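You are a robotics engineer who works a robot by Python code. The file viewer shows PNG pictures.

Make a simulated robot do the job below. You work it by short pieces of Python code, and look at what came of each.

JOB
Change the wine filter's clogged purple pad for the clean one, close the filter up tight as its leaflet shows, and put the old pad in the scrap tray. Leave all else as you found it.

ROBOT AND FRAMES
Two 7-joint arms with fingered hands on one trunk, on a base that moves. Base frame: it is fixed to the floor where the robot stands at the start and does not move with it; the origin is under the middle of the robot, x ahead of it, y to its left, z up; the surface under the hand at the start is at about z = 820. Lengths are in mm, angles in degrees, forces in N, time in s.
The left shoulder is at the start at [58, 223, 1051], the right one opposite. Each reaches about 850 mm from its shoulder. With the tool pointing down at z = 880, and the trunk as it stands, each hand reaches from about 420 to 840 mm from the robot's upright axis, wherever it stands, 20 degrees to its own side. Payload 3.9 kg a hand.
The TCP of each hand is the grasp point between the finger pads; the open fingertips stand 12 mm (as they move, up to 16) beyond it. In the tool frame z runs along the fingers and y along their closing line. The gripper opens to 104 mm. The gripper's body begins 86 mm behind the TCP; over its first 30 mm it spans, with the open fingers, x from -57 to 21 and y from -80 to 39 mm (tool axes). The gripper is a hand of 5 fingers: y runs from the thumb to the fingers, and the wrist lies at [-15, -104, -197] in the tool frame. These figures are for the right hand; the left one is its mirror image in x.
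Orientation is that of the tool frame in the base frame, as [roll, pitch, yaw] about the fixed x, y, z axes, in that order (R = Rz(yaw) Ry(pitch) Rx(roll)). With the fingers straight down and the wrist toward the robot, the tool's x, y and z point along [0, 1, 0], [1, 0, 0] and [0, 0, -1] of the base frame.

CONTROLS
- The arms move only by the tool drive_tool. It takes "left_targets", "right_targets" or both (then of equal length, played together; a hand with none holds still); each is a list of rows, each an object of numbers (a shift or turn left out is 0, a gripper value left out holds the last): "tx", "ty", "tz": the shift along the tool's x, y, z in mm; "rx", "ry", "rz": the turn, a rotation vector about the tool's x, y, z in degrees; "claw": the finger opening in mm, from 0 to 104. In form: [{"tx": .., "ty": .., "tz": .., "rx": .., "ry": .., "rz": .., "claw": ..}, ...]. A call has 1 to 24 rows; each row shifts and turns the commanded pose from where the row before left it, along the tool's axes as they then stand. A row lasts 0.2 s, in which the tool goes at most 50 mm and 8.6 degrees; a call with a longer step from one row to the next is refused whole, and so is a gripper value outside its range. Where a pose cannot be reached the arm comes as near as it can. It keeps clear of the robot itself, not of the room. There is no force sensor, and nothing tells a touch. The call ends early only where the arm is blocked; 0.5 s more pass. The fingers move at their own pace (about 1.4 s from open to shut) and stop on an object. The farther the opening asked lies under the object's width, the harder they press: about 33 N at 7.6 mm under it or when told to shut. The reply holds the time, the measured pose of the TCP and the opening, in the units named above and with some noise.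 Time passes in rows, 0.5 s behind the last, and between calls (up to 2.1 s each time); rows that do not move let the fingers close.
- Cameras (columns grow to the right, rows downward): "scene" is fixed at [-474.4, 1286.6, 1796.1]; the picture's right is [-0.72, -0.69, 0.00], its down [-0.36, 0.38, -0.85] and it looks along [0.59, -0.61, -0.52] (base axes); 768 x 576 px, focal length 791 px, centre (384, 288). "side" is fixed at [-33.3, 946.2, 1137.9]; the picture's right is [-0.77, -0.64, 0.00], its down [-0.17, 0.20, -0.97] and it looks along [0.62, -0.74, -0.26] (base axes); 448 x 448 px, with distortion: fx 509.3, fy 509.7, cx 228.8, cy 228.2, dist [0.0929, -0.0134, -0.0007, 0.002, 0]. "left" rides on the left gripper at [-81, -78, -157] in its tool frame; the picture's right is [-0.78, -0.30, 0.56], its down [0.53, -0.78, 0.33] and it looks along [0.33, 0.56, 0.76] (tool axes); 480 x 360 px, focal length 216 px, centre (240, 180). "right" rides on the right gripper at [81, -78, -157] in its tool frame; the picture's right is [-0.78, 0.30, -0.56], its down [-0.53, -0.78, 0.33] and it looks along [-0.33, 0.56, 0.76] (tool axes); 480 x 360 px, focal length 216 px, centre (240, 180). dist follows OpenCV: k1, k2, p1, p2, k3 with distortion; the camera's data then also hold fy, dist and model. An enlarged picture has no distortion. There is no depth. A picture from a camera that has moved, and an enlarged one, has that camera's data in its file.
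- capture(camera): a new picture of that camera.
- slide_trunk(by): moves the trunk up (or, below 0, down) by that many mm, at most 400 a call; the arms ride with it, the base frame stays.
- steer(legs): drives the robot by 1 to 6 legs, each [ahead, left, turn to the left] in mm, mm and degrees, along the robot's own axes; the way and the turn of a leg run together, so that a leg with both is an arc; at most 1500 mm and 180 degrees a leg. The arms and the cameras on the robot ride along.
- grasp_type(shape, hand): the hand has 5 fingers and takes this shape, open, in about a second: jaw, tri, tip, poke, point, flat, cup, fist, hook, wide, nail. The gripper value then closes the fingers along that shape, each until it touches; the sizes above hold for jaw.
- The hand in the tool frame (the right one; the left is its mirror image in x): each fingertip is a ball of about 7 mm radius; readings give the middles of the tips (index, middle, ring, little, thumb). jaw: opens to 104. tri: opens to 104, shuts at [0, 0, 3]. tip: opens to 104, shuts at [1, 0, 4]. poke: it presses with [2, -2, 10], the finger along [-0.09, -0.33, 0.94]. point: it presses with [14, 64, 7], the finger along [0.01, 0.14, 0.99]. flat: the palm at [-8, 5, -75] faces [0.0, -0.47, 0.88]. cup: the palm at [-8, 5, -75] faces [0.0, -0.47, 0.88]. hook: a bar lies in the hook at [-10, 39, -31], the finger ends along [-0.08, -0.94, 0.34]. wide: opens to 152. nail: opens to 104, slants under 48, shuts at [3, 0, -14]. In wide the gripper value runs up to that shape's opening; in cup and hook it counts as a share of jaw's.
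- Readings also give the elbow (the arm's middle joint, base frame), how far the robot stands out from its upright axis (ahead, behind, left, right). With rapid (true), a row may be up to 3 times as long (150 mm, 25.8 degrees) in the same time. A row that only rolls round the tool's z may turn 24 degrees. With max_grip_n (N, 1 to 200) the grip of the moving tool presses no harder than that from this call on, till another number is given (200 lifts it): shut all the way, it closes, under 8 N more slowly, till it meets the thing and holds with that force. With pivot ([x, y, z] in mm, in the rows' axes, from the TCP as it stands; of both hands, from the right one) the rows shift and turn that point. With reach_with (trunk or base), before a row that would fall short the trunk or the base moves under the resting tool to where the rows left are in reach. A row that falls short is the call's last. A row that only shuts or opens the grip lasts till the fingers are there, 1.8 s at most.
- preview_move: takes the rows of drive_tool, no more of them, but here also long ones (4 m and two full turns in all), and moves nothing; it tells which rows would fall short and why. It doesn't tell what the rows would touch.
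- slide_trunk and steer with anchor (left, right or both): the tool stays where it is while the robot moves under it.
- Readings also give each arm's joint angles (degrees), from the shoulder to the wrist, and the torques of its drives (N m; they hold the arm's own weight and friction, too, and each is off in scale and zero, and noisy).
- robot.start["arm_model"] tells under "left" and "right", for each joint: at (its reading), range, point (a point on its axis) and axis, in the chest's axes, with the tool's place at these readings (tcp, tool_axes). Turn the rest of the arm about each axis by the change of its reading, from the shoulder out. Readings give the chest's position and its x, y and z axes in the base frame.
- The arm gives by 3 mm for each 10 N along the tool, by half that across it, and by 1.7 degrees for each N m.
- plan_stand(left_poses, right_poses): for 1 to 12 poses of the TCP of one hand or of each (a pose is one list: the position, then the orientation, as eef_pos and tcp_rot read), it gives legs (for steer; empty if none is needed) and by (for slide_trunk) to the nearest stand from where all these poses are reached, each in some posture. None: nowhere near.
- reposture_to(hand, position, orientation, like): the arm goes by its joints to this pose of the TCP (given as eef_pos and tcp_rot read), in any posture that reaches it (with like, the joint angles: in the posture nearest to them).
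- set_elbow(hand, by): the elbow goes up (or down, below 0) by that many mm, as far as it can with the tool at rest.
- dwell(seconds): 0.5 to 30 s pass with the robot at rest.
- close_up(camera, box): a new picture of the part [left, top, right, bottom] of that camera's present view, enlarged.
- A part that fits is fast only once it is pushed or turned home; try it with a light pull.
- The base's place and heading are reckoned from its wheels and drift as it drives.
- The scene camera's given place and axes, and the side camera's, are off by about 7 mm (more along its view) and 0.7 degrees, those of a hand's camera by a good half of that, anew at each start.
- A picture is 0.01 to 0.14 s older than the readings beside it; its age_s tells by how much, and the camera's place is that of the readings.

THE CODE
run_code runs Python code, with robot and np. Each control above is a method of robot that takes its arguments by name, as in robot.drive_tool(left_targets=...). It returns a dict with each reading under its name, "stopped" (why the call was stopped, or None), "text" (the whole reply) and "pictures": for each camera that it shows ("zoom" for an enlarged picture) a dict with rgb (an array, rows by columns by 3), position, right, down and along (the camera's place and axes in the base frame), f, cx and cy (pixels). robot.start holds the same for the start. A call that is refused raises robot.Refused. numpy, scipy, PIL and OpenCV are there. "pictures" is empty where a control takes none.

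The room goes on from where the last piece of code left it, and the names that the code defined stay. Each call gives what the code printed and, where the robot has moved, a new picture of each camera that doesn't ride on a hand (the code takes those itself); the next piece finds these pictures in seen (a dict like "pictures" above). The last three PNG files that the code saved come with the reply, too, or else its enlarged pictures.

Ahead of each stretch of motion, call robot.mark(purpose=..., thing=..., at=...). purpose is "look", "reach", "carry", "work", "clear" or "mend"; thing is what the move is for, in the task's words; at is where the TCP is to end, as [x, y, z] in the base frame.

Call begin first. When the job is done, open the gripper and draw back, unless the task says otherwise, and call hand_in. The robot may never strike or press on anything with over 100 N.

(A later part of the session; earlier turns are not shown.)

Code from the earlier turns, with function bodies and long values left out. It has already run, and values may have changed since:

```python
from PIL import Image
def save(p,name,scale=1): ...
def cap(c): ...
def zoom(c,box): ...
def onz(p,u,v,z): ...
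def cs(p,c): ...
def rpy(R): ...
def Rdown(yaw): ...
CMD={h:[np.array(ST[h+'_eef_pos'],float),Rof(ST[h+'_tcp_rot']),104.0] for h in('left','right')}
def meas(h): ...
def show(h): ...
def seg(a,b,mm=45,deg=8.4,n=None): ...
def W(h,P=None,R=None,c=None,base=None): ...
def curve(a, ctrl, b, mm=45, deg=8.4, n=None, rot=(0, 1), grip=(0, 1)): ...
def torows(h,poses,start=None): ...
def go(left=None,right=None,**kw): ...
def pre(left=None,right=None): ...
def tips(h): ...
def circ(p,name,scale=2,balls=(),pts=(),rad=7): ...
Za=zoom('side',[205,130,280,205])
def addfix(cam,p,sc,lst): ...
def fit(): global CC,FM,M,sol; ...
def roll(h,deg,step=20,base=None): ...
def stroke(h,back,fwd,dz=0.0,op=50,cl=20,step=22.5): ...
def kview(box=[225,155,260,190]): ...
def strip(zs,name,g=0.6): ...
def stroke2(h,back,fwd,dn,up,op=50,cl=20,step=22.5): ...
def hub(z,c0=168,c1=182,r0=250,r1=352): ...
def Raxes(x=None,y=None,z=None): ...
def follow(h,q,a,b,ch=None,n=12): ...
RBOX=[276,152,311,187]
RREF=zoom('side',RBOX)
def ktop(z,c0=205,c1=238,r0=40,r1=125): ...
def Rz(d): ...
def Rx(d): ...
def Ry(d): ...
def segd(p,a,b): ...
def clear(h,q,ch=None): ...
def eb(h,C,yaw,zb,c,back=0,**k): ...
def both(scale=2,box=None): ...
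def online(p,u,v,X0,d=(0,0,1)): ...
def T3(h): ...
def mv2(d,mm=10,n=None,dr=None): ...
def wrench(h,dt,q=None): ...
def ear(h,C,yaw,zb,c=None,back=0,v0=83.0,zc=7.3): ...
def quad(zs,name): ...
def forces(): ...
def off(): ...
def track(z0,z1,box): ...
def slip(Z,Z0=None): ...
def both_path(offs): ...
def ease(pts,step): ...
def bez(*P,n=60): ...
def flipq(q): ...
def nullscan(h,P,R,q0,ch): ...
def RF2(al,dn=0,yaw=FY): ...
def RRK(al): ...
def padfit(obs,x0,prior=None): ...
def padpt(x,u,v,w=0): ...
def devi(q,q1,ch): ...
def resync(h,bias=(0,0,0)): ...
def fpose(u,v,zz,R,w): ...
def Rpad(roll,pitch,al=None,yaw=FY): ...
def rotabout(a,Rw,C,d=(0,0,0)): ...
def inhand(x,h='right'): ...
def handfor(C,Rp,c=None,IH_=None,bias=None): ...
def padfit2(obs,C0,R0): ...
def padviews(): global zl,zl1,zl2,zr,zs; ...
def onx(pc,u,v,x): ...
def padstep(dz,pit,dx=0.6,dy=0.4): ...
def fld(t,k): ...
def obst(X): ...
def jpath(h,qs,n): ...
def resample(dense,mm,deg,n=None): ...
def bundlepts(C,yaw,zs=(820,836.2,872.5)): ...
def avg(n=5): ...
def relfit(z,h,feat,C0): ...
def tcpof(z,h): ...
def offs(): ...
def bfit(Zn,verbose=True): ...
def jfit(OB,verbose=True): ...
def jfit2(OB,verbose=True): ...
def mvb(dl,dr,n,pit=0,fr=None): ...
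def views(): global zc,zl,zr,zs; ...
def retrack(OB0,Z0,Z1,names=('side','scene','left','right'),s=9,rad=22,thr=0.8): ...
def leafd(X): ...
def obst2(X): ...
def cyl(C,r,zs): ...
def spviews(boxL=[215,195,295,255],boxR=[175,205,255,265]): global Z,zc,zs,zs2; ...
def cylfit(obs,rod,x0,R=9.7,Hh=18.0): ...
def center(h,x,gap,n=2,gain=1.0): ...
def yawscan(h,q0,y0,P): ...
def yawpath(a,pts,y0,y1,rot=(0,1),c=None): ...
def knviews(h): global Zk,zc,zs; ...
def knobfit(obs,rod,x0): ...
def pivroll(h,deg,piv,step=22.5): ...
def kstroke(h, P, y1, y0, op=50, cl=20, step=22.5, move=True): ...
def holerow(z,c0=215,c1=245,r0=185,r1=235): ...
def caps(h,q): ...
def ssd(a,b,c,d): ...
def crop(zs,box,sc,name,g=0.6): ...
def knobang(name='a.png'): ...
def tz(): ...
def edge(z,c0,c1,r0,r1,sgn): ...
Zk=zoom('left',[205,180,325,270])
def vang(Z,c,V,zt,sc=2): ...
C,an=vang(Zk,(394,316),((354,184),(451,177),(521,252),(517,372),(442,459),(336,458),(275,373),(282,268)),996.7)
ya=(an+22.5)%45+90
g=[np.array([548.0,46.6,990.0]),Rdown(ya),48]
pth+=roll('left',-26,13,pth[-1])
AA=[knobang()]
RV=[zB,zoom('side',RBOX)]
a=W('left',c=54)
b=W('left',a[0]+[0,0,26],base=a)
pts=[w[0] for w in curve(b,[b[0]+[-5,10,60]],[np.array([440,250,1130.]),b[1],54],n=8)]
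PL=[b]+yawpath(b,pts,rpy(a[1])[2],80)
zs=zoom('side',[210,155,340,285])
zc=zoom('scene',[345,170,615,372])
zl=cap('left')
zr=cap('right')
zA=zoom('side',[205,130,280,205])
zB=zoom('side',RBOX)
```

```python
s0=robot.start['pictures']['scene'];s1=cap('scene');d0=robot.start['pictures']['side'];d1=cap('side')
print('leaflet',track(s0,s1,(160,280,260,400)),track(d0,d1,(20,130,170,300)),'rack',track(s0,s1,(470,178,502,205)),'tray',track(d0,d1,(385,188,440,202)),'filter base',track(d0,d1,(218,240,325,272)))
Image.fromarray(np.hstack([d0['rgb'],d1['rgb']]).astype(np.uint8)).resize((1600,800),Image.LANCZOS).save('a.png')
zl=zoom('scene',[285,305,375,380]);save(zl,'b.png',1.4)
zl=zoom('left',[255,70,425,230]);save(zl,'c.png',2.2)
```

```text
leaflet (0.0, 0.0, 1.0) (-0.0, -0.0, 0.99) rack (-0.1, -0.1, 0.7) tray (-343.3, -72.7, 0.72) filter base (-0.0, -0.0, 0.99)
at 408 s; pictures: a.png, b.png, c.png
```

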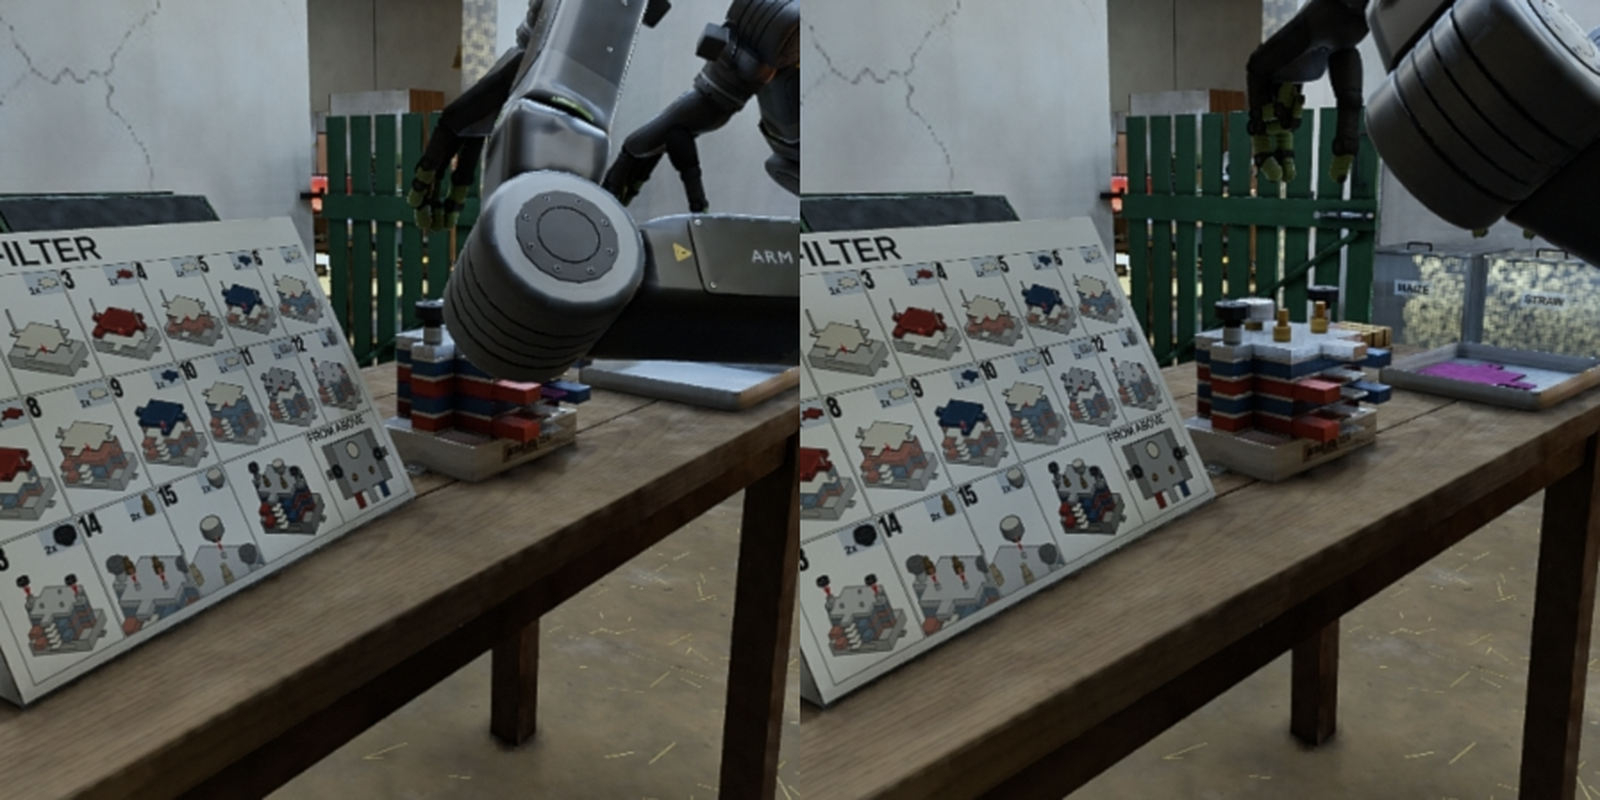

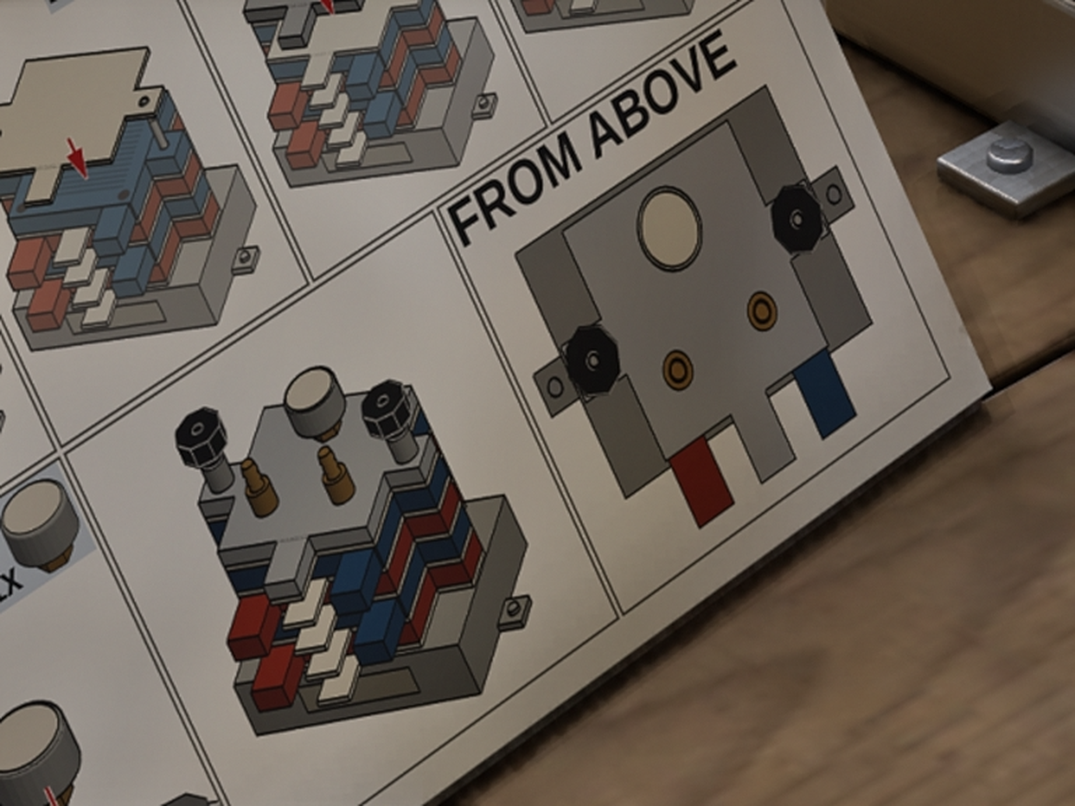

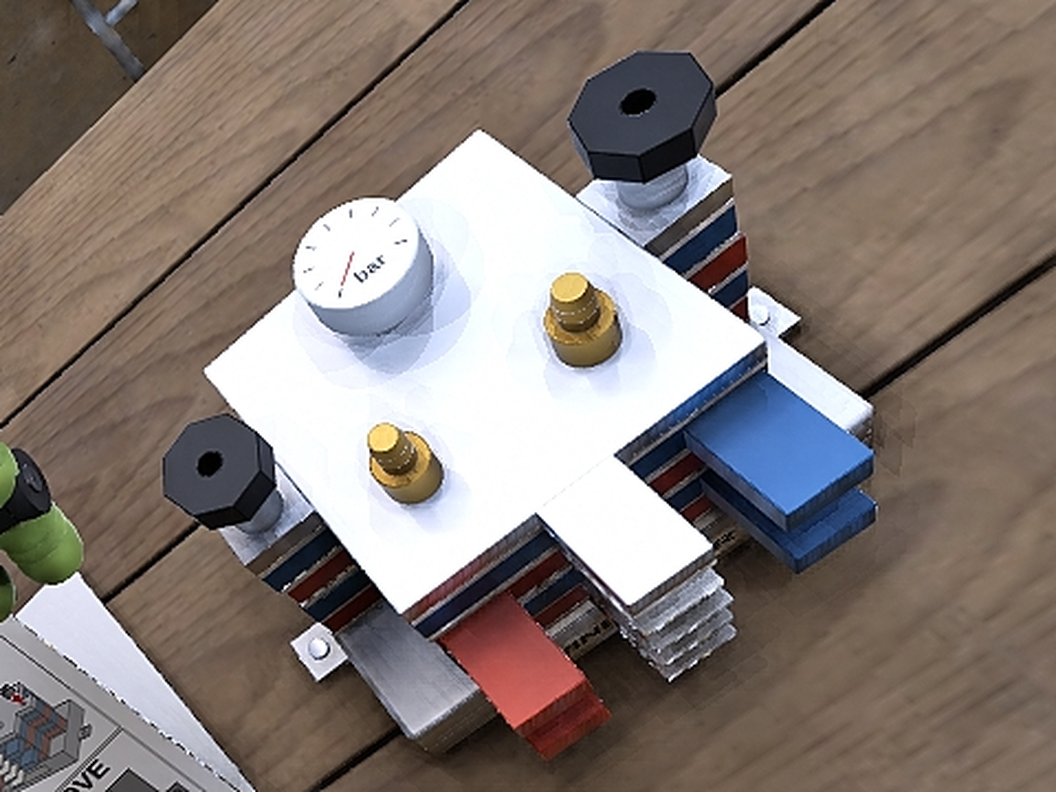

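Request:
hand_in()

```text
Handed in.
```

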